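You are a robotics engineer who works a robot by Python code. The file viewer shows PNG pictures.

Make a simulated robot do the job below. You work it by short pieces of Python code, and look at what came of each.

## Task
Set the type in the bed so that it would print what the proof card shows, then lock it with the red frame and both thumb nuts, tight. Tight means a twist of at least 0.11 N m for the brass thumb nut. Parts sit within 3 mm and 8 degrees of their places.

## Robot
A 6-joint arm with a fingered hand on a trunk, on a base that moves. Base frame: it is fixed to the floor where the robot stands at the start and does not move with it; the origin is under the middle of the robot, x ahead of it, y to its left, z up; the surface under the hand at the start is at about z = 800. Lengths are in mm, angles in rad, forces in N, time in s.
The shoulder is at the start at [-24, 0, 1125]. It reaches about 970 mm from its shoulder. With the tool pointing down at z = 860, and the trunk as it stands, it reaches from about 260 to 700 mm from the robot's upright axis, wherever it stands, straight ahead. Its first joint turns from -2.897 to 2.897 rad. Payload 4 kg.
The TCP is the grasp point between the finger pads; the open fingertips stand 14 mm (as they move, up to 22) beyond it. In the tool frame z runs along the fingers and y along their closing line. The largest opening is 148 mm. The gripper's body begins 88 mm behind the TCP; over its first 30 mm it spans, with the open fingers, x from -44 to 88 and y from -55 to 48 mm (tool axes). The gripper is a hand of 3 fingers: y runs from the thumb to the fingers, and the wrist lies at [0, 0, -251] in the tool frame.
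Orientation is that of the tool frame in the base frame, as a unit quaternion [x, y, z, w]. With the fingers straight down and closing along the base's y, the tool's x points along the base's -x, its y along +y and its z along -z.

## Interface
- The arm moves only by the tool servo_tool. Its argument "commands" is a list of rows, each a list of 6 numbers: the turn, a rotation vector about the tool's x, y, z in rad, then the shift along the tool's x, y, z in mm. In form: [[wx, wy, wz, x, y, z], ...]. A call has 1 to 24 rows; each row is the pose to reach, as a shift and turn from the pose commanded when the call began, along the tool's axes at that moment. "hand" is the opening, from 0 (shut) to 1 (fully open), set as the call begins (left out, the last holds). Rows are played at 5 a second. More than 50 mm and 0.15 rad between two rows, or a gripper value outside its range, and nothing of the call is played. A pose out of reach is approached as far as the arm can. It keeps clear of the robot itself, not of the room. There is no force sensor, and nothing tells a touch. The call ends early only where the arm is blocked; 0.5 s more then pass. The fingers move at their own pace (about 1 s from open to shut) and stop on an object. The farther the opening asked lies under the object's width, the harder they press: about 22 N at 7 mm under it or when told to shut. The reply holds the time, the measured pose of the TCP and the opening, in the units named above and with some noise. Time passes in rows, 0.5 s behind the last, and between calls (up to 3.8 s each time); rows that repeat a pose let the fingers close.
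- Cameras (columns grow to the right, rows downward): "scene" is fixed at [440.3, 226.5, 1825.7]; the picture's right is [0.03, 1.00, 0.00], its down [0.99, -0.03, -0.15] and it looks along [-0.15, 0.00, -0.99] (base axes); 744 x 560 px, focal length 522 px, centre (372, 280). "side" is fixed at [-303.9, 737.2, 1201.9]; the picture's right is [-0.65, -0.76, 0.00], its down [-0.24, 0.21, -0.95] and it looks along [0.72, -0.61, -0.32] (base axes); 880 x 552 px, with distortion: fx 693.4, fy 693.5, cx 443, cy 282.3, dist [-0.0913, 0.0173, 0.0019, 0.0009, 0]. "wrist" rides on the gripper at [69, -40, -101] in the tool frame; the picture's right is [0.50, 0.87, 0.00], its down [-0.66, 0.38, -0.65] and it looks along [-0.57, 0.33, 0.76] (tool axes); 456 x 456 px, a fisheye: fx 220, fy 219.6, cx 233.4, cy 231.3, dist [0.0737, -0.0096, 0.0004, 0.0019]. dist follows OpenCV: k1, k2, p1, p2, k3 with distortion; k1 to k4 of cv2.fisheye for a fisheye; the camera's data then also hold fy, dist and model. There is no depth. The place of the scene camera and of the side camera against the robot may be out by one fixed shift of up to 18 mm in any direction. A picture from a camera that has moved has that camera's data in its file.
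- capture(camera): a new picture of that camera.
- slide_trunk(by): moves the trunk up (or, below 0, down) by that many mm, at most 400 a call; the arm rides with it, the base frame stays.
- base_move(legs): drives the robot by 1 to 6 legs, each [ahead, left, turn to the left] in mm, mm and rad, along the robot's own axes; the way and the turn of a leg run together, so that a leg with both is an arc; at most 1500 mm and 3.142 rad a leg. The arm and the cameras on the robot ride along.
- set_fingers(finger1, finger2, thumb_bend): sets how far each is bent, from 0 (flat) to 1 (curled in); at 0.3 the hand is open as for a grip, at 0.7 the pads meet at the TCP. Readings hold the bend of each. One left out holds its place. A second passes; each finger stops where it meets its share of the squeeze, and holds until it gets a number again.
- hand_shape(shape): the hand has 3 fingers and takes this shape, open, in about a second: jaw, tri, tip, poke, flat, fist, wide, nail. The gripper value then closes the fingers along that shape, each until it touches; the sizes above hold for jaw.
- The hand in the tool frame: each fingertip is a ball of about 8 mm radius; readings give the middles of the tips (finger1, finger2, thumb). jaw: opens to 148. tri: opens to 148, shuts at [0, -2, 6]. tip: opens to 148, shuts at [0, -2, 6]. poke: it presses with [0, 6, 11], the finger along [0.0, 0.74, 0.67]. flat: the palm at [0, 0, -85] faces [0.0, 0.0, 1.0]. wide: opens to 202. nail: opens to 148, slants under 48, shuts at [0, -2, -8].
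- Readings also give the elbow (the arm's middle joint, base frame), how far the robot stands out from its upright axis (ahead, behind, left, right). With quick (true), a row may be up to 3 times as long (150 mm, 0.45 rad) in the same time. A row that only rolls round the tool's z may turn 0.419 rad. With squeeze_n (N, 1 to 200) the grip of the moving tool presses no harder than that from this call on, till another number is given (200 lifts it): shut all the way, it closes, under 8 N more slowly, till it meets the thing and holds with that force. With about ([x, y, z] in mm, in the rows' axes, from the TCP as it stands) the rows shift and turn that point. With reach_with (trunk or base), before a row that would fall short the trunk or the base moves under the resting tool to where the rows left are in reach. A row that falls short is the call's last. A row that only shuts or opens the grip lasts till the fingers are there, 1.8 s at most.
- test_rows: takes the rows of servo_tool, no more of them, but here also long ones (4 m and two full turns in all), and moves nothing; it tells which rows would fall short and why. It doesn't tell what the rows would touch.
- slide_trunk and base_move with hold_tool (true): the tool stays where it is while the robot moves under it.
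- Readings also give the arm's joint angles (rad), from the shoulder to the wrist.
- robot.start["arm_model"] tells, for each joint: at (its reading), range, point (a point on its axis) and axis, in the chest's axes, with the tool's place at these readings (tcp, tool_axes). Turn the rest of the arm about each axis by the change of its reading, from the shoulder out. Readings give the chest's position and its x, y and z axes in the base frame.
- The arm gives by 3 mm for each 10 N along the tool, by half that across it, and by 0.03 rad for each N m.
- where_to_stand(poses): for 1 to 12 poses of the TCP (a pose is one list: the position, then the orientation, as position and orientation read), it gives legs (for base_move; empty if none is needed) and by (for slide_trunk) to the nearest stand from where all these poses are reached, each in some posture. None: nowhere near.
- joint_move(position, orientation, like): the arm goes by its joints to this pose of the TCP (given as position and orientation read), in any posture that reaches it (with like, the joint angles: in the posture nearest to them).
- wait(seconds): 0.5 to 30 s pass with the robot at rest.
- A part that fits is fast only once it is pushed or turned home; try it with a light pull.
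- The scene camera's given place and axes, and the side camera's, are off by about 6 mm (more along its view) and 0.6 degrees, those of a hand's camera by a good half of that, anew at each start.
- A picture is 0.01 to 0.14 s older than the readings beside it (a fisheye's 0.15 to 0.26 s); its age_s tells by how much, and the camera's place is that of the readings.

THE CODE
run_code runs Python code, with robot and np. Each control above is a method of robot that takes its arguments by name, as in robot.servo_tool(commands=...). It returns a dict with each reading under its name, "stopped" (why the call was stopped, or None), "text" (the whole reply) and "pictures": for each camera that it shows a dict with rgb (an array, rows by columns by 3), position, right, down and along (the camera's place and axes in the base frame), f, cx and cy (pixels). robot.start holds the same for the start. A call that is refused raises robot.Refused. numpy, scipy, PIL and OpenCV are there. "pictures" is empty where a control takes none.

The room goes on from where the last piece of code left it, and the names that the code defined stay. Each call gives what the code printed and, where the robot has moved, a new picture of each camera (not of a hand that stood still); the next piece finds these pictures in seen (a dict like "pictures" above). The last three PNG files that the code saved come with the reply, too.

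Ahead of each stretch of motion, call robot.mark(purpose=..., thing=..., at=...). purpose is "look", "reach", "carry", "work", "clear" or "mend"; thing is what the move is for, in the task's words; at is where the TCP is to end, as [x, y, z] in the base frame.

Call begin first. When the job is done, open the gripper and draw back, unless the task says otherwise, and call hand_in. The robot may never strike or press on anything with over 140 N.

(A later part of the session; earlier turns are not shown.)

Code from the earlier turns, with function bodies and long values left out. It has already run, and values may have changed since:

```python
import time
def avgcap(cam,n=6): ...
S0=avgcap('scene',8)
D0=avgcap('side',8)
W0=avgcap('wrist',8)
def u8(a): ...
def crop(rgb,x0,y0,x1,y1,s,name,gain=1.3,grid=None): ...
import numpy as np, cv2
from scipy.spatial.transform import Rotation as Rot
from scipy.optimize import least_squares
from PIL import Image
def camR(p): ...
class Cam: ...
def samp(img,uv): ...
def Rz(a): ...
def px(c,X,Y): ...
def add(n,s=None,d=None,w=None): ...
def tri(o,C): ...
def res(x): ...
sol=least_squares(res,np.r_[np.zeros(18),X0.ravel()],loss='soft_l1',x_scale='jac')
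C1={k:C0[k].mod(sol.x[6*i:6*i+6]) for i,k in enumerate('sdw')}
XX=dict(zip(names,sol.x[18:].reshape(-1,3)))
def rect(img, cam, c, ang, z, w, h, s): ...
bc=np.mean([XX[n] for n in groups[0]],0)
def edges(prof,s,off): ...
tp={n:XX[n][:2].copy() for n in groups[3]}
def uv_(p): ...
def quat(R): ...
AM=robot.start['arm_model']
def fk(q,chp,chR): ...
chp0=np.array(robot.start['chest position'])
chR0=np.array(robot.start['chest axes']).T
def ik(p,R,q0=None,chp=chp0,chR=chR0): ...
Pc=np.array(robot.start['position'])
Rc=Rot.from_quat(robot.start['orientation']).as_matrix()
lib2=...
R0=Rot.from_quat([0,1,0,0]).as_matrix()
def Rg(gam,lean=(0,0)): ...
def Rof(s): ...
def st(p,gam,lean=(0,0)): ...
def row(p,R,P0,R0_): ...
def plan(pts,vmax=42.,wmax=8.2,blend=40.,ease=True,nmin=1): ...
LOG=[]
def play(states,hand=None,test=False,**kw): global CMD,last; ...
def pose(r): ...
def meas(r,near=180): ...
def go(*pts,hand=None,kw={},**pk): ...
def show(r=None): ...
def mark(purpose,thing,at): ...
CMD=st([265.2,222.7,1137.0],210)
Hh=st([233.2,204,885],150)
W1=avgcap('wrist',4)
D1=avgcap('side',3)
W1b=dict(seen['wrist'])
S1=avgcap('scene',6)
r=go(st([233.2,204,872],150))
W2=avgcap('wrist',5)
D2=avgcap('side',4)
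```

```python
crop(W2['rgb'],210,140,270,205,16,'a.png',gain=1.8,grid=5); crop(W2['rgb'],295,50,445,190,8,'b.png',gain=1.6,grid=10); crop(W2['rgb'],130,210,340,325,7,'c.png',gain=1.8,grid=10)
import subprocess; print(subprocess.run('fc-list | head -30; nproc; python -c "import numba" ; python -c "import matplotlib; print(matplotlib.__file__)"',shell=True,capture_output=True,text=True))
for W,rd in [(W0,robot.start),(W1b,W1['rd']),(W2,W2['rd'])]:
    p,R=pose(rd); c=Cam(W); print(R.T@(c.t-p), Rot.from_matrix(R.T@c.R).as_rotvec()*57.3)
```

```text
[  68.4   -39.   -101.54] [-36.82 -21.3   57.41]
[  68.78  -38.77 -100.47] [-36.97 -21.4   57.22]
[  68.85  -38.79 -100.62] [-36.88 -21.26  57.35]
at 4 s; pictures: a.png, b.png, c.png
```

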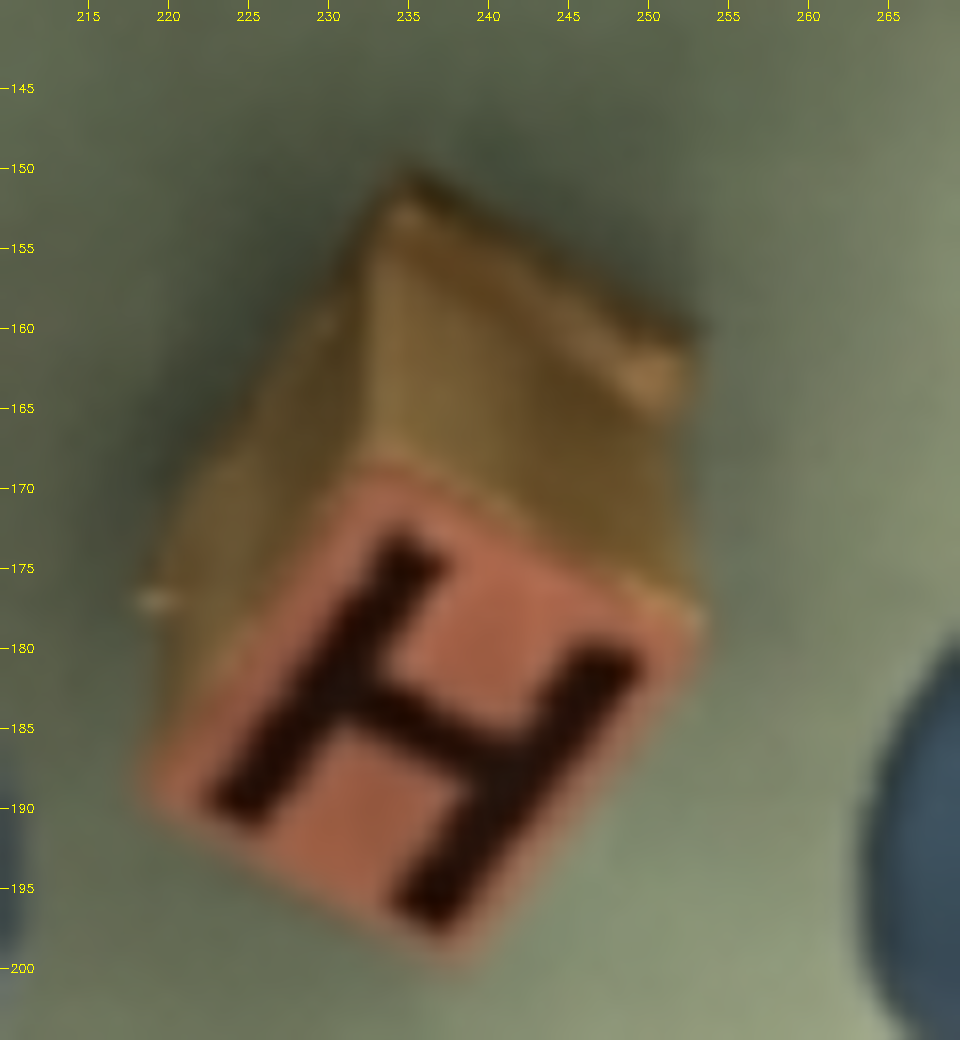

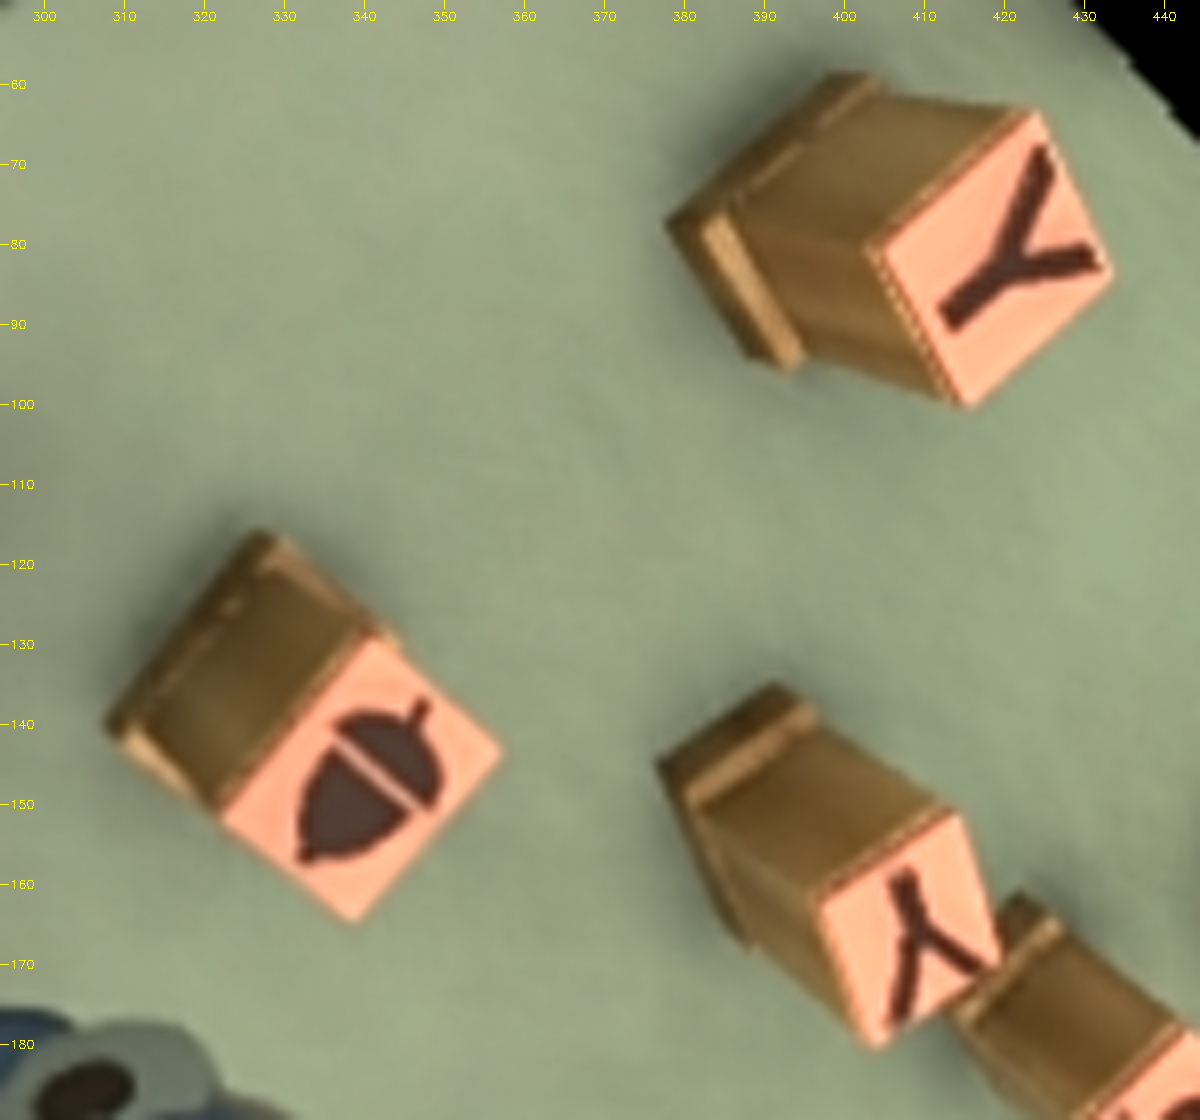

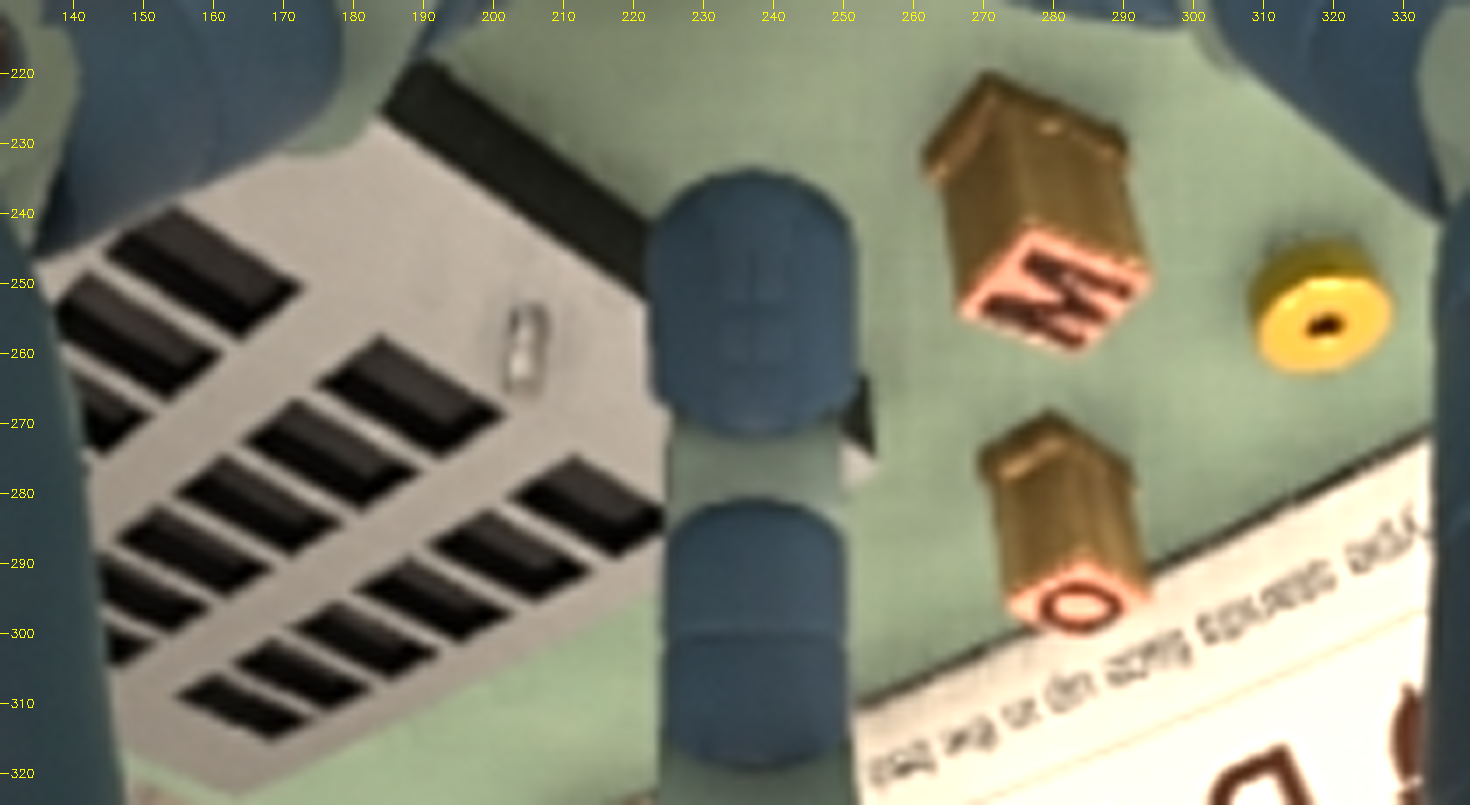

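```python
lib3=r'''
def finger_caps(tips,P,R):
    caps=[]
    for t in tips:
        t=np.array(t,float); r=np.hypot(t[0],t[1]); e=np.array([t[0],t[1],0])/r; b=np.array([38.,-82]); d=np.array([r,t[2]])-b; L=np.linalg.norm(d); l1,l2=46,52
        a=(l1*l1-l2*l2+L*L)/(2*L); h=np.sqrt(max(0,l1*l1-a*a)); k=b+d/L*a+np.array([d[1],-d[0]])/L*h
        f=lambda q:P+R@(e*q[0]+np.array([0,0,q[1]]))
        caps+=[(f(b),f(k),13.5),(f(k),P+R@t,11.5)]
    caps.append((P+R@np.array([0,0,-135.]),P+R@np.array([0,0,-400.]),60.))
    return caps
def occ_caps(o,X,caps,skip_palm=False):
    d=X-o; L=np.linalg.norm(d,axis=1); d=d/L[:,None]; out=np.zeros(len(X),bool)
    for a,b,r in (caps[:6] if skip_palm else caps):
        for s in np.linspace(0,1,14):
            c=a+(b-a)*s-o; t=d@c; out|=((c@c-t*t)<r*r)&(t>0)&(t<L+r*0.7)
    return out
def occ_box(o,X,R,t,lo,hi,eps=0.15):
    o=(o-t)@R; X=(X-t)@R; d=X-o; d=np.where(np.abs(d)<1e-9,1e-9,d)
    t0=(np.array(lo)+eps-o)/d; t1=(np.array(hi)-eps-o)/d
    tn=np.minimum(t0,t1).max(1); tf=np.maximum(t0,t1).min(1)
    return (tn<tf)&(tn<1)&(tf>0)
# type dims: bw,bd,fw,fd,fh,bh,pw,pd,ph
TD=np.array([8.3,10.5,8.5,12.5,7.,31.5,8.2,10.3,32.7])
def type_boxes(D=None):
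    D=TD if D is None else D
    return [([-D[2],-D[3],0],[D[2],D[3],D[4]]),([-D[0],-D[1],0],[D[0],D[1],D[5]]),([-D[6],-D[7],0],[D[6],D[7],D[8]])]
def type_edges(oc,step=1.0):
    # returns A (n,3,9) linear map of dims, tangent, outward normal, kind ; oc = camera in type frame
    A=[];T=[];N=[];K=[]
    def ring(iw,id_,iz,kind,sides):
        for ax,sg in sides:
            L=TD[id_] if ax==0 else TD[iw]; n=max(2,int(2*(L-1.5)/step))
            for s in np.linspace(-1+1.5/L,1-1.5/L,n):
                a=np.zeros((3,9))
                if ax==0: a[0,iw]=sg;a[1,id_]=s
                else: a[0,iw]=s;a[1,id_]=sg
                if iz is not None: a[2,iz]=1
                A.append(a);T.append([0,1,0] if ax==0 else [1,0,0]);nn=[0,0,0];nn[ax]=sg;N.append(nn);K.append(kind)
    al=[(0,1),(0,-1),(1,1),(1,-1)]
    front=[(a,s) for a,s in al if oc[a]*s>(TD[2] if a==0 else TD[3])]; back=[x for x in al if x not in front]
    ring(6,7,8,0,front); ring(6,7,8,1,back); ring(2,3,None,2,front); ring(2,3,4,3,[x for x in back if x[0]==1]); 
    for sx in(1,-1):
        for sy in(1,-1):
            fx=(0,sx) in front; fy=(1,sy) in front
            if fx!=fy:
                n=int(21/step)
                for s in np.linspace(0.08,0.92,n):
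                    a=np.zeros((3,9));a[0,0]=sx;a[1,1]=sy;a[2,4]=1-s;a[2,5]=s;A.append(a);T.append([0,0,1]);N.append([sx*fy,sy*fx,0]);K.append(4)
                for s in np.linspace(0.25,0.75,max(2,int(4/step))):
                    a=np.zeros((3,9));a[0,2]=sx;a[1,3]=sy;a[2,4]=s;A.append(a);T.append([0,0,1]);N.append([sx*fy,sy*fx,0]);K.append(5)
    return np.array(A),np.array(T,float),np.array(N,float),np.array(K)
# bed dims: pocket half w, half d, pitch u, pitch v, outer hw, outer hd
BD=np.array([9.0,13.0,22.6,40.,100,65])
def bed_edges(step=2.0):
    A=[];T=[];N=[];K=[];ID=[]
    for i in range(3):
        for j in range(6):
            for ax,sg in [(0,1),(0,-1),(1,1),(1,-1)]:
                L=BD[1] if ax==0 else BD[0]; n=max(2,int(2*(L-2.5)/step))
                for s in np.linspace(-1+2.5/L,1-2.5/L,n):
                    a=np.zeros((3,6));a[0,2]=2.5-j;a[1,3]=1-i
                    if ax==0:a[0,0]=sg;a[1,1]=s
                    else:a[0,0]=s;a[1,1]=sg
                    A.append(a);T.append([0,1,0] if ax==0 else [1,0,0]);nn=[0,0,0];nn[ax]=sg;N.append(nn);K.append(10);ID.append(i*6+j)
    for ax,sg in [(0,1),(0,-1),(1,1),(1,-1)]:
        L=BD[5] if ax==0 else BD[4]
        for s in np.linspace(-0.95,0.95,int(2*L/step)):
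            a=np.zeros((3,6))
            if ax==0:a[0,4]=sg;a[1,5]=s
            else:a[0,4]=s;a[1,5]=sg
            A.append(a);T.append([0,1,0] if ax==0 else [1,0,0]);nn=[0,0,0];nn[ax]=sg;N.append(nn);K.append(11);ID.append(-1)
    return np.array(A),np.array(T,float),np.array(N,float),np.array(K),np.array(ID)
def feats(img):
    img=np.asarray(img,np.float32); Y=img@np.array([.299,.587,.114],np.float32)
    return np.stack([Y,img[...,0]-img[...,1],img[...,0]-img[...,2]],-1)
def csamp(F,uv):
    sh=uv.shape[:-1]; uv=uv.reshape(sh[0],-1,2).astype(np.float32)
    return cv2.remap(F,uv[...,0],uv[...,1],cv2.INTER_CUBIC,borderMode=cv2.BORDER_REPLICATE).reshape(*sh,-1)
def find_edges(F,cam,X,T,N,K,w=2.0):
    uv=cam.proj(X); t=cam.proj(X+T*0.2)-uv; t/=np.linalg.norm(t,axis=1,keepdims=True)+1e-12; n=np.stack([t[:,1],-t[:,0]],1)
    o=cam.proj(X+N*0.2)-uv; n*=np.sign((o*n).sum(1))[:,None]
    s=np.arange(-w-1.0,w+1.01,0.2)
    P=uv[:,None,None,:]+n[:,None,None,:]*s[None,:,None,None]+t[:,None,None,:]*np.array([-1,-.33,.33,1.])[None,None,:,None]
    pr=csamp(F,P).mean(2); g=(pr[:,7:]-pr[:,:-7])/1.4; sg=(s[7:]+s[:-7])/2
    sc=np.zeros(g.shape[:2])
    m=K==0; sc[m]=-g[m,:,1]-0.7*g[m,:,0]
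    m=K==1; sc[m]=-g[m,:,1]
    m=(K>=2)&(K<=5); sc[m]=np.sqrt(0.6*g[m,:,0]**2+np.minimum(g[m,:,2],0)**2+np.minimum(g[m,:,1],0)**2)
    m=K==10; sc[m]=g[m,:,0]
    m=K==11; sc[m]=-g[m,:,0]
    m=K==20; sc[m]=-g[m,:,1]
    m=K==21; sc[m]=-g[m,:,2]
    m=K==22; sc[m]=np.linalg.norm(g[m],axis=2)
    i=np.argmax(sc*(1-0.15*(sg/w)**2),1); ok=(i>1)&(i<len(sg)-2); ar=np.arange(len(i)); pk=sc[ar,i]
    wt=np.clip(sc-0.6*pk[:,None],0,None)*(np.abs(sg[None]-sg[i][:,None])<1.3); d=(wt*sg).sum(1)/(wt.sum(1)+1e-9)
    ok&=pk>np.where(K>=10,8,4)
    H,W=F.shape[:2]; ok&=(uv[:,0]>4)&(uv[:,0]<W-5)&(uv[:,1]>4)&(uv[:,1]<H-5)
    if cam.model=='fisheye': ok&=np.hypot(uv[:,0]-233,uv[:,1]-231)<245
    return uv+n*d[:,None],n,pk,ok
def overlay(img,pts,x0,y0,x1,y1,s,name=None,gain=1.6):
    im=np.ascontiguousarray(np.clip(cv2.resize(np.asarray(img,np.float32)[y0:y1,x0:x1],None,fx=s,fy=s,interpolation=cv2.INTER_CUBIC)*gain,0,255).astype(np.uint8))
    for P,col in pts:
        for p in P: cv2.circle(im,(int(round((p[0]-x0+0.5)*s-.5)),int(round((p[1]-y0+0.5)*s-.5))),1,col,-1)
    if name: Image.fromarray(im).save(name)
    return im
'''
open('lib3.py','w').write(lib3); exec(lib3)
head=dict(H=120,M=215,D=-43,Y1=13,Y2=110,P1=30,P2=37,T=-10,leaf=83,N=107,ac1=120,U1=47,U2=148,A1=22,A2=-27,S=-38,L=115,O=15,A3=60,ac2=177,R=188,E=15+90)
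ZT=802.3
TY={n:np.array([tp[n][0],tp[n][1],head[n]],float) for n in tp}
def Rt(h): return Rz(np.radians(h-90))
BED=np.array([bc[0],bc[1],822.2,14.18])
dW=sol.x[12:18].copy()
def wcam(W): return Cam(W).mod(dW)
def caps_of(rd): return finger_caps(rd['fingertips'],*pose(rd))
views=[dict(n='s0',img=S0['rgb'],c0=Cam(S0),g='s',caps=caps_of(robot.start)),dict(n='s1',img=S1['rgb'],c0=Cam(S0),g='s',caps=caps_of(W1['rd'])),dict(n='d0',img=D0['rgb'],c0=Cam(D0),g='d',caps=caps_of(robot.start)),
 dict(n='w0',img=W0['rgb'],c0=Cam(W0),g='w',caps=caps_of(robot.start)[:6]),dict(n='w1',img=W1['rgb'],c0=Cam(W1),g='w',caps=caps_of(W1['rd'])[:6]),dict(n='w2',img=W2['rgb'],c0=Cam(W2),g='w',caps=caps_of(W2['rd'])[:6])]
for v in views: v['F']=feats(v['img']); v['d']=np.zeros(6)
G={'s':sol.x[0:6].copy(),'d':sol.x[6:12].copy(),'w':dW.copy()}
def vcam(v): return v['c0'].mod(G[v['g']]+v['d'])
cardQ=np.array([XX[k] for k in ['c_bl','c_tl','c_tr','c_br']])
def occ_card(o,X,m=4):
    a=cardQ[0]; e1=cardQ[1]-a; e2=cardQ[3]-a; n=np.cross(e1,e2); t=((a-o)@n)/((X-o)@n); Q=o+(X-o)*t[:,None]-a
    s1=Q@e1/np.linalg.norm(e1); s2=Q@e2/np.linalg.norm(e2)
    return (t>0)&(t<1)&(s1>-m)&(s1<np.linalg.norm(e1)+m)&(s2>-m)&(s2<np.linalg.norm(e2)+m)
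for v in views[4:]:
    cam=vcam(v); pts=[]
    for n,p in TY.items():
        R=Rt(p[2]); t=np.array([p[0],p[1],ZT]); A,T,N,K=type_edges((cam.t-t)@R); pts.append((cam.proj((A@TD)@R.T+t),(255,255,0)))
    A,T,N,K,ID=bed_edges(); pts.append((cam.proj((A@BD)@Rt(BED[3]).T+BED[:3]),(0,255,255)))
    overlay(v['img'],pts,60,50,456,330,4,v['n']+'.png')
```

```text
at 4 s; pictures: w1.png, w2.png
```

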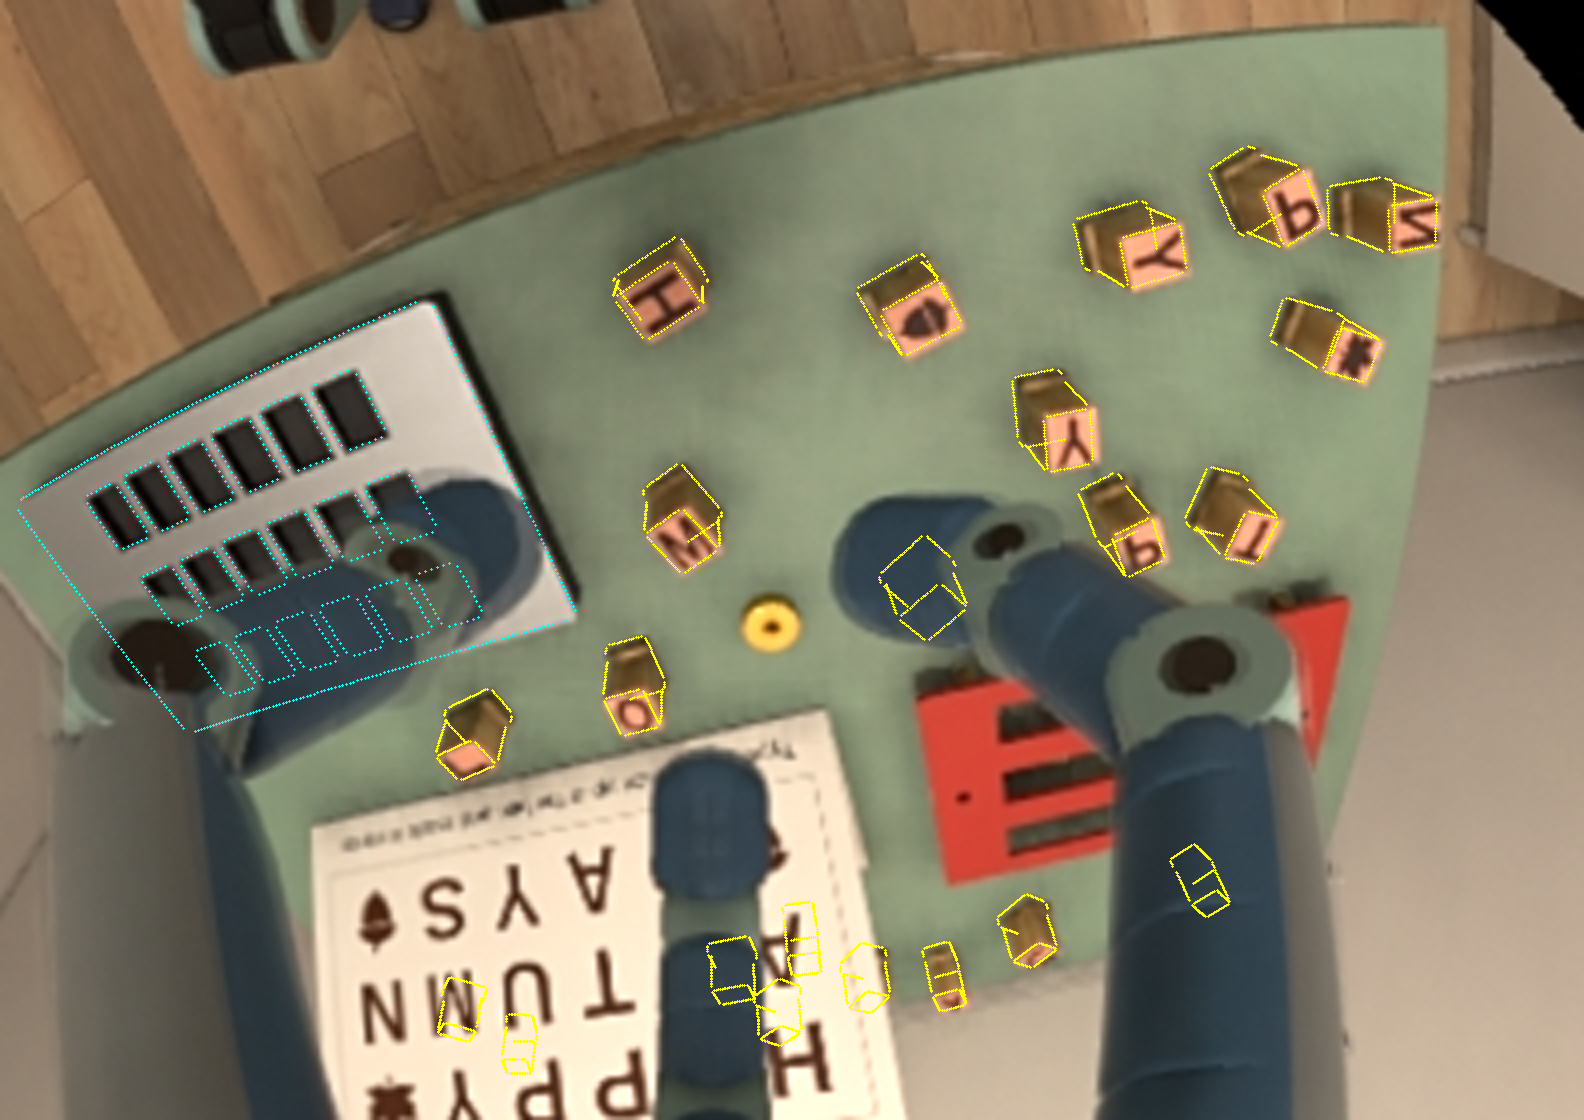

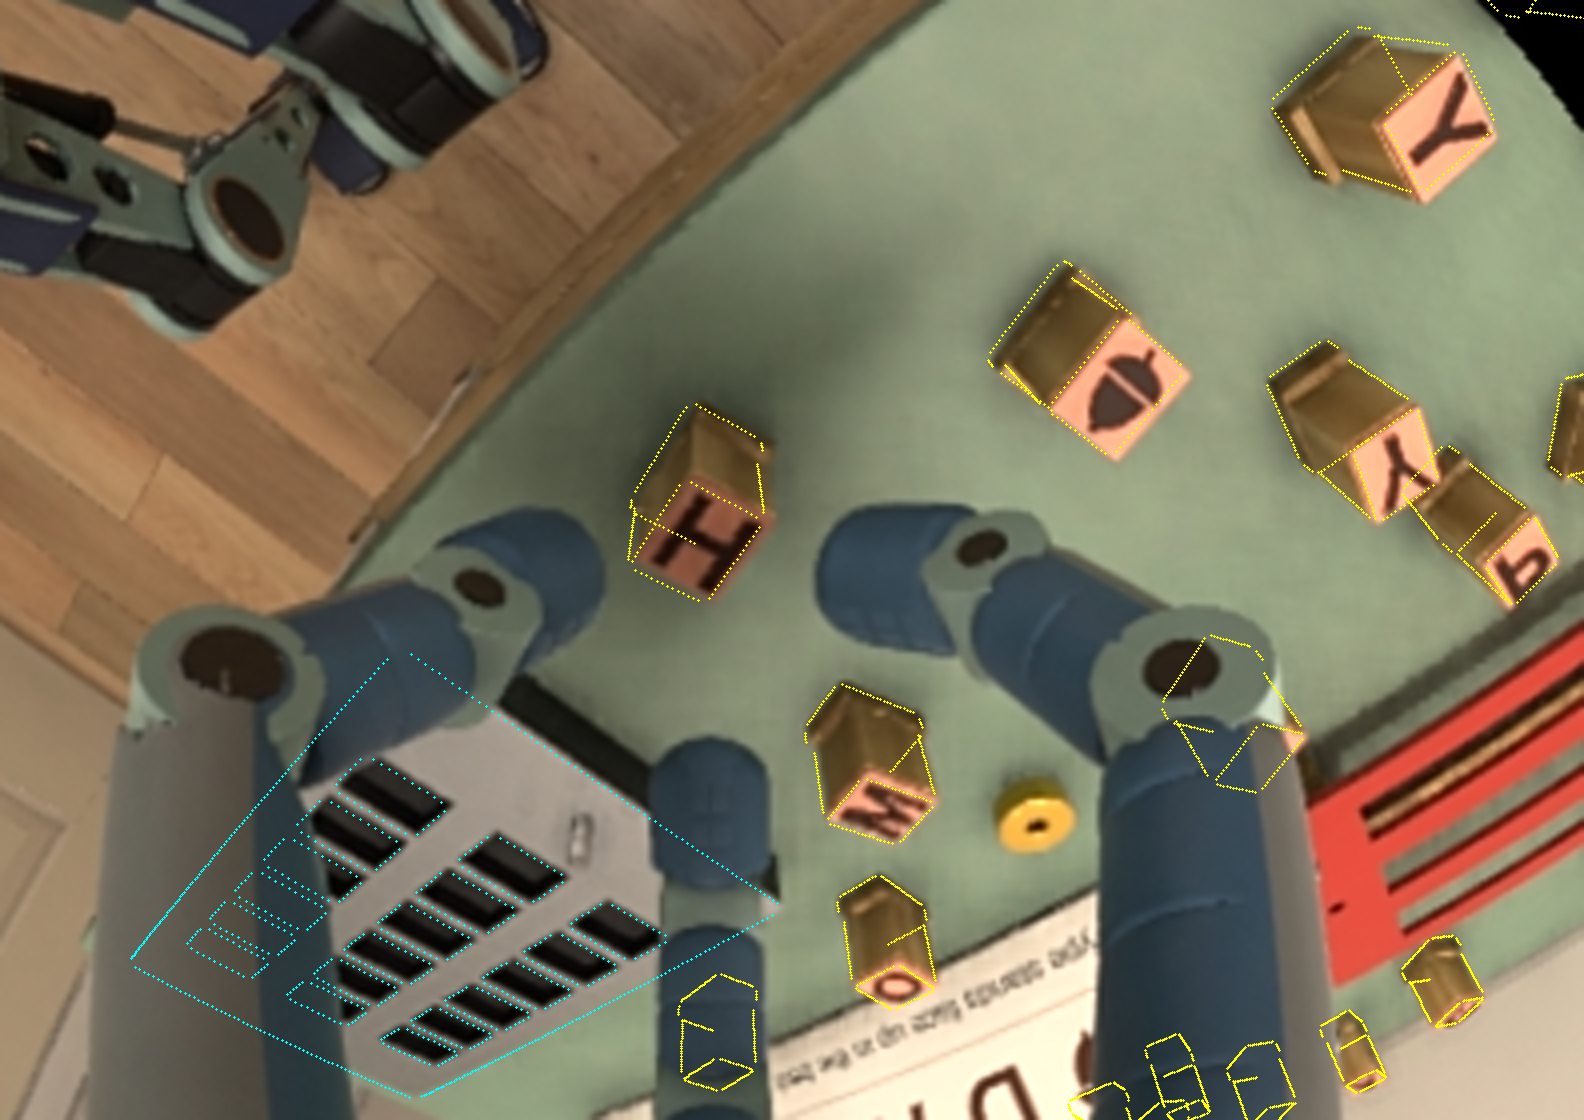

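```python
lib4=r'''
def vis_mask(cam,X,caps,others,selfbox=None,card=True):
    m=~occ_caps(cam.t,X,caps)
    if card: m&=~occ_card(cam.t,X)
    for R,t in others:
        for lo,hi in type_boxes()[:2]: m&=~occ_box(cam.t,X,R,t,np.array(lo)-[1.5,1.5,0],np.array(hi)+[1.5,1.5,2.5],0)
    if selfbox is not None:
        for lo,hi in type_boxes(): m&=~occ_box(cam.t,X,selfbox[0],selfbox[1],lo,hi,0.3)
    return m
def gn(params,blocks,priors,iters=4,sig=0.25):
    # params: dict name->array ; blocks: (names, fn, weight) ; priors: (name, mean, sd)
    keys=list(params); off=np.cumsum([0]+[len(params[k]) for k in keys]); ix={k:np.arange(off[i],off[i+1]) for i,k in enumerate(keys)}; n=off[-1]
    for it in range(iters):
        H=np.eye(n)*1e-8; b=np.zeros(n)
        for names,fn,w in blocks:
            vals=[params[k] for k in names]; r=fn(*vals); J=[]; I=np.concatenate([ix[k] for k in names])
            for a,k in enumerate(names):
                for j in range(len(vals[a])):
                    v=list(vals); x=v[a].copy(); x[j]+=1e-5; v[a]=x; J.append((fn(*v)-r)/1e-5)
            J=np.array(J).T; ww=w/sig**2/(1+(r/(2*sig))**2)
            H[np.ix_(I,I)]+=J.T@(J*ww[:,None]); b[I]+=J.T@(ww*r)
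        for k,mu,sd in priors:
            w=np.ones(len(ix[k]))/np.array(sd,float)**2; H[ix[k],ix[k]]+=w; b[ix[k]]+=w*(params[k]-mu)
        dx=-np.linalg.solve(H,b)
        for k in keys: params[k]=params[k]+dx[ix[k]]
    C=np.sqrt(np.diag(np.linalg.inv(H)))
    return {k:C[ix[k]] for k in keys}
'''
open('lib4.py','w').write(lib4); exec(lib4)
PR={'TD':TD.copy(),'BD':BD.copy(),'ZT':np.array([ZT]),'BED':BED.copy(),'Kw':np.zeros(3)}
for g in G: PR['G'+g]=G[g].copy()
for v in views: PR['v'+v['n']]=np.zeros(6)
for n in TY: PR['T'+n]=TY[n].copy()
def mkcam(v,g,d,k):
    c=v['c0'].mod(g+d)
    if v['g']=='w': c.cx+=k[0]; c.cy+=k[1]; c.f*=1+k[2]/100; c.fy*=1+k[2]/100
    return c
def vcam(v): return mkcam(v,PR['G'+v['g']],PR['v'+v['n']],PR['Kw'])
TD0=TD.copy(); BD0=BD.copy()
def ba(w,sig,views,iters=3):
    global TD,BD
    TD=PR['TD'];BD=PR['BD']; blocks=[]; info=[]
    for v in views:
        cam=vcam(v); present=v.get('present',list(TY)); poses={n:(Rt(PR['T'+n][2]),np.r_[PR['T'+n][:2],PR['ZT']]) for n in present}
        seated=v.get('seated',[])
        for n,(R,t) in poses.items():
            dist=np.linalg.norm(cam.t-t); mmpp=dist/cam.f
            if mmpp>2.3: continue
            A,T,N,K=type_edges((cam.t-t)@R,step=max(1,mmpp*1.3)); X=(A@TD)@R.T+t
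            if ((X-cam.t)@cam.R[:,2]).min()<10: continue
            m=vis_mask(cam,X,v['caps'],[q for k,q in poses.items() if k!=n and np.linalg.norm(q[1]-t)<130]+seated,(R,t))
            if v['g']=='s': m&=K<=1
            if m.sum()<8: continue
            A,T,N,K,X=A[m],T[m],N[m],K[m],X[m]; e,nn,pk,ok=find_edges(v['F'],cam,X,T@R.T,N@R.T,K,w)
            if ok.sum()<8: continue
            def fn(g,d,k,p,z,D,A=A[ok],e=e[ok],nn=nn[ok],v=v): return ((mkcam(v,g,d,k).proj((A@D)@Rt(p[2]).T+np.r_[p[:2],z])-e)*nn).sum(1)
            blocks.append((['G'+v['g'],'v'+v['n'],'Kw','T'+n,'ZT','TD'],fn,0.15)); info.append((v['n'],n,K[ok],e[ok]))
        A,T,N,K,ID=bed_edges(); R=Rt(PR['BED'][3]); X=(A@BD)@R.T+PR['BED'][:3]
        m=vis_mask(cam,X,v['caps'],[q for q in poses.values() if np.linalg.norm(q[1]-PR['BED'][:3])<220]+seated)&((X-cam.t)@cam.R[:,2]>10)&(np.linalg.norm(X-cam.t,axis=1)/cam.f<2.3)
        if m.sum()>20:
            A,T,N,K,X=A[m],T[m],N[m],K[m],X[m]; e,nn,pk,ok=find_edges(v['F'],cam,X,T@R.T,N@R.T,K,w)
            if ok.sum()>10:
                def fn(g,d,k,p,D,A=A[ok],e=e[ok],nn=nn[ok],v=v): return ((mkcam(v,g,d,k).proj((A@D)@Rt(p[3]).T+p[:3])-e)*nn).sum(1)
                blocks.append((['G'+v['g'],'v'+v['n'],'Kw','BED','BD'],fn,0.25)); info.append((v['n'],'bed',K[ok],e[ok]))
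    pri=[('TD',TD0,1.),('BD',BD0,1.),('Kw',0,[0.5,0.5,0.3]),('Gs',0,[.01]*3+[12]*3),('Gd',0,[.01]*3+[12]*3),('Gw',0,[.006]*3+[3]*3)]
    pri+=[('v'+v['n'],0,([.0015]*3+[.3]*3) if v['g']=='w' else [1e-6]*6) for v in views]+[('T'+n,PR['T'+n],[5,5,10]) for n in TY]
    sd=gn(PR,blocks,pri,iters,sig); TD=PR['TD'];BD=PR['BD']
    return blocks,info,sd
t=time.time()
for w,sig in [(3,0.8),(2.2,0.4),(1.6,0.25),(1.5,0.2)]:
    blocks,info,sd=ba(w,sig,views)
print(time.time()-t)
for k in PR: print(k,PR[k]*([57.3]*3+[1]*3 if k[0] in 'Gv' else 1),sd[k]*([57.3]*3+[1]*3 if k[0] in 'Gv' else 1))
for v in views:
    rr=[(fn(*[PR[k] for k in nm]),i[2]) for (nm,fn,w),i in zip(blocks,info) if i[0]==v['n']]; r=np.concatenate([x[0] for x in rr]);K=np.concatenate([x[1] for x in rr])
    print(v['n'],{int(k):(round(float(np.median(r[K==k])),2),round(float(np.median(np.abs(r[K==k]))),2)) for k in np.unique(K)})
overlay(W2['rgb'],[(i[3],(0,255,255)) for i in info if i[0]=='w2'],120,50,456,330,5,'a.png');
```

```text
Traceback (most recent call last):
  File "code14", line 72, in <module>
    blocks,info,sd=ba(w,sig,views)
                   ~~^^^^^^^^^^^^^
  File "code14", line 50, in ba
    A,T,N,K=type_edges((cam.t-t)@R,step=max(1,mmpp*1.3)); X=(A@TD)@R.T+t
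            ~~~~~~~~~~^^^^^^^^^^^^^^^^^^^^^^^^^^^^^^^^^^
IndexError: index 3 is out of bounds for axis 0 with size 3
at 4 s; pictures: none, as the robot has not moved
```

```python
TD0=np.array([8.3,10.5,8.5,12.5,7.,31.5,8.2,10.3,32.7]); TD=TD0.copy()
PR={'TD':TD.copy(),'BD':BD.copy(),'ZT':np.array([ZT]),'BED':BED.copy(),'Kw':np.zeros(3)}
for g in G: PR['G'+g]=G[g].copy()
for v in views: PR['v'+v['n']]=np.zeros(6)
for n in TY: PR['t_'+n]=TY[n].copy()
def ba(w,sig,views,iters=3):
    global TD,BD
    TD=PR['TD'];BD=PR['BD']; blocks=[]; info=[]
    for v in views:
        cam=vcam(v); present=v.get('present',list(TY)); poses={n:(Rt(PR['t_'+n][2]),np.r_[PR['t_'+n][:2],PR['ZT']]) for n in present}
        seated=v.get('seated',[])
        for n,(R,t) in poses.items():
            dist=np.linalg.norm(cam.t-t); mmpp=dist/cam.f
            if mmpp>2.3: continue
            A,T,N,K=type_edges((cam.t-t)@R,step=max(1,mmpp*1.3)); X=(A@TD)@R.T+t
            if ((X-cam.t)@cam.R[:,2]).min()<10: continue
            m=vis_mask(cam,X,v['caps'],[q for k,q in poses.items() if k!=n and np.linalg.norm(q[1]-t)<130]+seated,(R,t))
            if v['g']=='s': m&=K<=1
            if m.sum()<8: continue
            A,T,N,K,X=A[m],T[m],N[m],K[m],X[m]; e,nn,pk,ok=find_edges(v['F'],cam,X,T@R.T,N@R.T,K,w)
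            if ok.sum()<8: continue
            def fn(g,d,k,p,z,D,A=A[ok],e=e[ok],nn=nn[ok],v=v): return ((mkcam(v,g,d,k).proj((A@D)@Rt(p[2]).T+np.r_[p[:2],z])-e)*nn).sum(1)
            blocks.append((['G'+v['g'],'v'+v['n'],'Kw','t_'+n,'ZT','TD'],fn,0.15)); info.append((v['n'],n,K[ok],e[ok]))
        A,T,N,K,ID=bed_edges(); R=Rt(PR['BED'][3]); X=(A@BD)@R.T+PR['BED'][:3]
        m=vis_mask(cam,X,v['caps'],[q for q in poses.values() if np.linalg.norm(q[1]-PR['BED'][:3])<220]+seated)&((X-cam.t)@cam.R[:,2]>10)&(np.linalg.norm(X-cam.t,axis=1)/cam.f<2.3)
        if m.sum()>20:
            A,T,N,K,X=A[m],T[m],N[m],K[m],X[m]; e,nn,pk,ok=find_edges(v['F'],cam,X,T@R.T,N@R.T,K,w)
            if ok.sum()>10:
                def fn(g,d,k,p,D,A=A[ok],e=e[ok],nn=nn[ok],v=v): return ((mkcam(v,g,d,k).proj((A@D)@Rt(p[3]).T+p[:3])-e)*nn).sum(1)
                blocks.append((['G'+v['g'],'v'+v['n'],'Kw','BED','BD'],fn,0.25)); info.append((v['n'],'bed',K[ok],e[ok]))
    pri=[('TD',TD0,1.),('BD',BD0,1.),('Kw',0,[0.5,0.5,0.3]),('Gs',0,[.01]*3+[12]*3),('Gd',0,[.01]*3+[12]*3),('Gw',0,[.006]*3+[3]*3)]
    pri+=[('v'+v['n'],0,([.0015]*3+[.3]*3) if v['g']=='w' else [1e-6]*6) for v in views]+[('t_'+n,PR['t_'+n],[5,5,10]) for n in TY]
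    sd=gn(PR,blocks,pri,iters,sig); TD=PR['TD'];BD=PR['BD']
    return blocks,info,sd
def ba_report(blocks,info,sd,views,skip=''):
    for k in PR:
        if skip and k.startswith(skip): continue
        print(k,PR[k]*([57.3]*3+[1]*3 if k[0] in 'Gv' else 1),sd[k]*([57.3]*3+[1]*3 if k[0] in 'Gv' else 1))
    for v in views:
        rr=[(fn(*[PR[k] for k in nm]),i[2]) for (nm,fn,w),i in zip(blocks,info) if i[0]==v['n']]; r=np.concatenate([x[0] for x in rr]);K=np.concatenate([x[1] for x in rr])
        print(v['n'],{int(k):(round(float(np.median(r[K==k])),2),round(float(np.median(np.abs(r[K==k]))),2)) for k in np.unique(K)})
t=time.time()
for w,sig in [(3,0.8),(2.2,0.4),(1.6,0.25),(1.5,0.2)]:
    blocks,info,sd=ba(w,sig,views)
print(time.time()-t)
ba_report(blocks,info,sd,views)
overlay(W2['rgb'],[(i[3],(0,255,255)) for i in info if i[0]=='w2'],120,50,456,330,5,'a.png');
```

```text
12.706446647644043
TD [ 8.3  10.5   8.73 12.73  6.95 31.5   9.3  10.74 32.64] [1.   1.   0.06 0.05 0.3  1.   0.03 0.03 0.09]
BD [  8.89  12.99  22.71  40.19 100.66  65.48] [0.03 0.03 0.04 0.08 0.19 0.12]
ZT [800.27] [2.88]
BED [318.46  47.59 820.43  14.09] [0.79 0.69 2.88 0.17]
Kw [-0.15  0.29 -0.1 ] [0.39 0.33 0.12]
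Gs [-0.14  0.73 -0.47 16.42  6.2   8.55] [0.12 0.08 0.17 1.55 2.18 3.15]
Gd [ 0.12 -0.5   0.23 -8.3  15.78 -2.19] [0.02 0.16 0.06 2.34 2.73 1.78]
Gw [-0.23 -0.26 -0.02 -2.47  2.67  0.26] [0.09 0.14 0.13 0.68 1.91 2.17]
vs0 [-0.  0. -0.  0.  0. -0.] [0. 0. 0. 0. 0. 0.]
vs1 [ 0. -0.  0. -0. -0.  0.] [0. 0. 0. 0. 0. 0.]
vd0 [ 0. -0.  0. -0.  0. -0.] [0. 0. 0. 0. 0. 0.]
vw0 [ 0.04 -0.02  0.06  0.13  0.13 -0.16] [0.06 0.06 0.05 0.28 0.28 0.27]
vw1 [-0.02 -0.09  0.11 -0.18 -0.25  0.49] [0.06 0.05 0.05 0.23 0.24 0.2 ]
vw2 [-0.03  0.1  -0.17  0.03  0.14 -0.33] [0.06 0.06 0.05 0.27 0.27 0.26]
t_H [235.89 202.45 118.62] [0.55 0.61 0.48]
t_M [319.01 204.13 212.91] [0.56 0.6  0.57]
t_D [352.96 295.73 -46.13] [0.58 0.64 0.84]
t_Y1 [283.88 336.13  13.22] [0.59 0.62 0.54]
t_Y2 [220.35 355.2  110.21] [0.62 0.66 0.56]
t_P1 [326.16 372.28  26.95] [0.66 0.66 0.65]
t_P2 [199.4  402.72  33.65] [0.71 0.71 0.67]
t_T [321.4  420.2  -13.81] [0.75 0.69 0.73]
t_leaf [246.47 440.77  79.81] [0.78 0.72 0.76]
t_N [197.63 453.28 107.5 ] [0.82 0.77 0.68]
t_ac1 [243.69 281.8  119.51] [0.54 0.6  0.48]
t_U1 [553.23 487.7   45.84] [1.03 1.09 1.12]
t_U2 [588.55 387.91 148.23] [0.91 1.1  1.01]
t_A1 [630.67 344.37  21.65] [0.91 1.19 1.22]
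t_A2 [626.78 294.96 -24.96] [0.87 1.16 1.02]
t_S [662.19 243.21 -37.65] [0.92 1.25 1.  ]
t_L [419.19 104.64 115.46] [0.74 0.75 0.87]
t_O [395.64 179.2   16.6 ] [0.62 0.68 0.71]
t_A3 [651.86  40.81  60.39] [1.09 1.3  1.3 ]
t_ac2 [697.7   69.92 175.45] [1.12 1.4  1.37]
t_R [580.9  254.28 188.65] [0.79 1.05 1.15]
t_E [610.08 214.84 105.23] [0.84 1.13 1.31]
s0 {0: (-0.06, 0.1), 1: (-0.07, 0.1), 10: (-0.01, 0.05), 11: (-0.0, 0.04)}
s1 {0: (-0.05, 0.09), 1: (-0.07, 0.1), 10: (-0.01, 0.05), 11: (-0.02, 0.05)}
d0 {0: (0.05, 0.21), 1: (0.02, 0.23), 2: (-0.01, 0.1), 3: (0.1, 0.32), 5: (-0.08, 0.12), 10: (0.12, 0.15), 11: (-0.02, 0.04)}
w0 {0: (-0.12, 0.17), 1: (-0.12, 0.17), 2: (-0.08, 0.18), 3: (-0.13, 0.2), 5: (0.39, 0.39), 10: (-0.03, 0.06), 11: (0.02, 0.06)}
w1 {0: (-0.05, 0.14), 1: (-0.01, 0.17), 2: (0.05, 0.11), 3: (0.5, 0.51), 5: (0.08, 0.1), 10: (-0.03, 0.06), 11: (0.01, 0.05)}
w2 {0: (0.16, 0.33), 1: (0.2, 0.25), 2: (0.07, 0.12), 3: (-0.31, 0.37), 5: (-0.03, 0.13), 10: (0.08, 0.11), 11: (-0.05, 0.07)}
at 4 s; pictures: a.png
```

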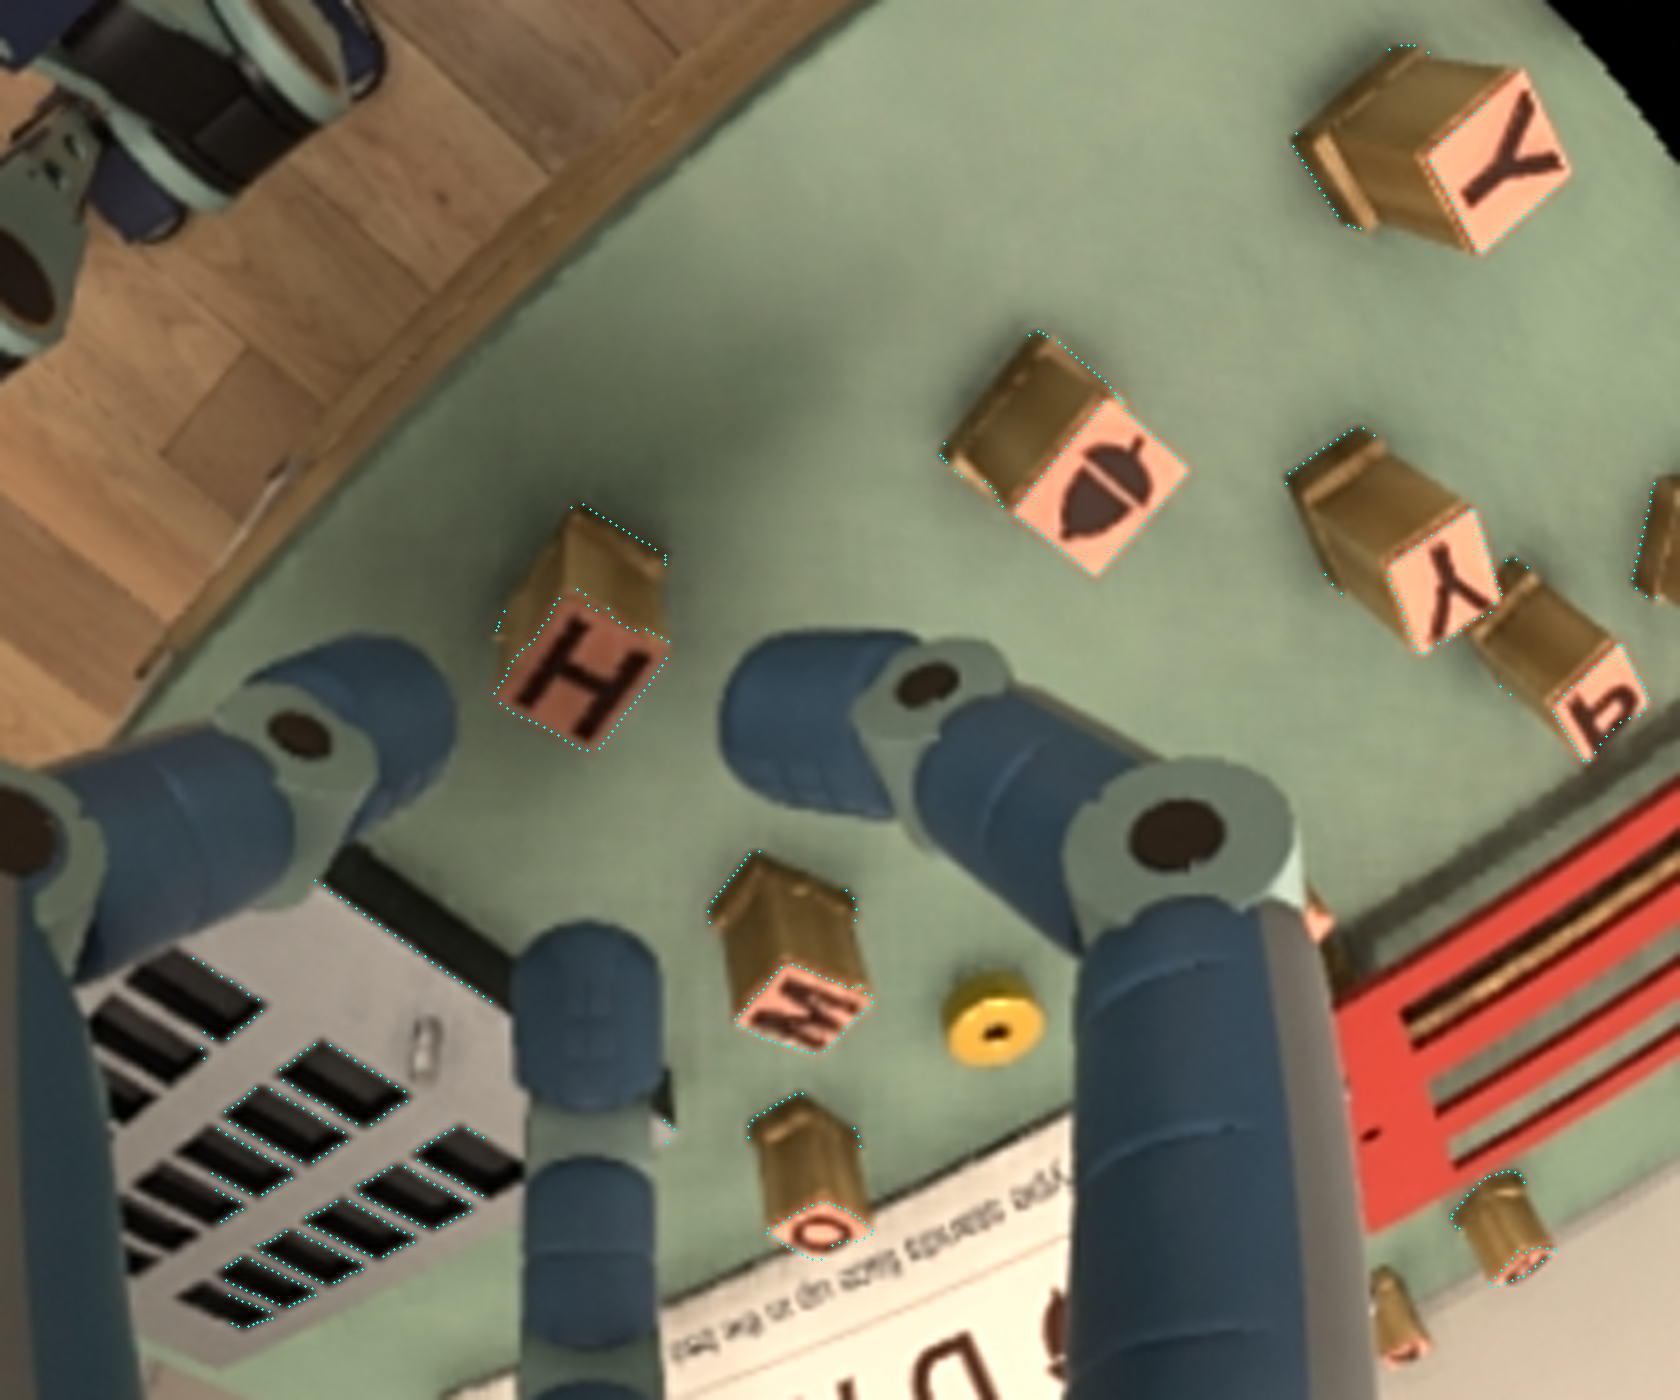

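```python
PR['TD'][0]=9.3; PR['TD'][1]=10.7; TD0=PR['TD'].copy(); TD=PR['TD']
def type_boxes(D=None):
    D=TD if D is None else D
    return [([-D[2],-D[3],0],[D[2],D[3],D[4]]),([-D[0],-D[1],D[4]],[D[0],D[1],D[8]-0.5])]
for w,sig in [(2.2,0.4),(1.6,0.25),(1.5,0.2)]:
    blocks,info,sd=ba(w,sig,views)
ba_report(blocks,info,sd,views,'t_')
def wire(cam,R,t):
    out=[]
    for lo,hi in type_boxes()+[([-TD[6],-TD[7],TD[8]],[TD[6],TD[7],TD[8]])]:
        c=np.array([[x,y,z] for x in(lo[0],hi[0]) for y in(lo[1],hi[1]) for z in(lo[2],hi[2])])
        for i in range(8):
            for j in range(i):
                if bin(i^j).count('1')==1: out.append(c[i]+(c[j]-c[i])*np.linspace(0,1,14)[:,None])
    X=np.concatenate(out)@R.T+t; m=np.ones(len(X),bool)
    for lo,hi in type_boxes(): m&=~occ_box(cam.t,X,R,t,lo,hi,0.3)
    return cam.proj(X[m])
def tpose(n): return Rt(PR['t_'+n][2]),np.r_[PR['t_'+n][:2],PR['ZT']]
overlay(W2['rgb'],[(wire(vcam(views[5]),*tpose(n)),(0,255,255)) for n in ['H','ac1','Y1','Y2']],300,50,445,190,10,'a.png');
overlay(D0['rgb'],[(wire(vcam(views[2]),*tpose(n)),(0,255,255)) for n in TY],295,365,465,490,9,'b.png',gain=2);
crop(D0['rgb'],270,285,345,325,18,'c.png',gain=2)
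```

```text
TD [ 8.75 10.3   8.71 12.75  7.11 31.5   9.3  10.74 32.62] [0.05 0.05 0.04 0.05 0.23 1.   0.03 0.03 0.08]
BD [  8.89  12.99  22.71  40.19 100.65  65.47] [0.03 0.03 0.04 0.08 0.19 0.12]
ZT [800.17] [2.88]
BED [318.45  47.59 820.35  14.04] [0.79 0.67 2.88 0.17]
Kw [-0.07  0.29 -0.05] [0.37 0.31 0.11]
Gs [-0.12  0.75 -0.43 16.09  6.69  8.71] [0.11 0.08 0.16 1.46 2.05 3.14]
Gd [ 0.12 -0.44  0.24 -9.23 15.9  -1.98] [0.02 0.16 0.06 2.32 2.73 1.75]
Gw [-0.24 -0.27  0.01 -2.31  2.62  0.19] [0.09 0.14 0.13 0.67 1.91 2.17]
vs0 [-0.  0. -0.  0.  0. -0.] [0. 0. 0. 0. 0. 0.]
vs1 [ 0. -0.  0. -0. -0.  0.] [0. 0. 0. 0. 0. 0.]
vd0 [ 0. -0.  0. -0.  0. -0.] [0. 0. 0. 0. 0. 0.]
vw0 [ 0.04 -0.03  0.06  0.11  0.14 -0.21] [0.06 0.06 0.05 0.28 0.28 0.27]
vw1 [-0.02 -0.09  0.11 -0.17 -0.25  0.52] [0.06 0.05 0.05 0.23 0.24 0.2 ]
vw2 [-0.03  0.1  -0.17  0.04  0.13 -0.31] [0.06 0.06 0.05 0.27 0.27 0.26]
s0 {0: (-0.06, 0.11), 1: (-0.07, 0.1), 10: (-0.01, 0.05), 11: (0.0, 0.04)}
s1 {0: (-0.05, 0.1), 1: (-0.07, 0.1), 10: (-0.01, 0.05), 11: (-0.02, 0.05)}
d0 {0: (0.05, 0.22), 1: (0.02, 0.22), 2: (-0.01, 0.11), 3: (0.06, 0.27), 4: (-0.04, 0.09), 5: (-0.07, 0.1), 10: (0.12, 0.16), 11: (-0.02, 0.04)}
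w0 {0: (-0.12, 0.16), 1: (-0.11, 0.17), 2: (-0.01, 0.18), 3: (-0.07, 0.21), 4: (0.13, 0.32), 5: (0.38, 0.38), 10: (-0.03, 0.06), 11: (0.02, 0.06)}
w1 {0: (-0.06, 0.15), 1: (-0.02, 0.16), 2: (0.03, 0.11), 3: (0.33, 0.53), 4: (0.09, 0.23), 5: (0.07, 0.09), 10: (-0.03, 0.06), 11: (0.02, 0.05)}
w2 {0: (0.13, 0.35), 1: (0.22, 0.27), 2: (0.02, 0.08), 3: (-0.31, 0.41), 4: (-0.02, 0.12), 5: (-0.04, 0.09), 10: (0.07, 0.11), 11: (-0.05, 0.07)}
at 4 s; pictures: a.png, b.png, c.png
```

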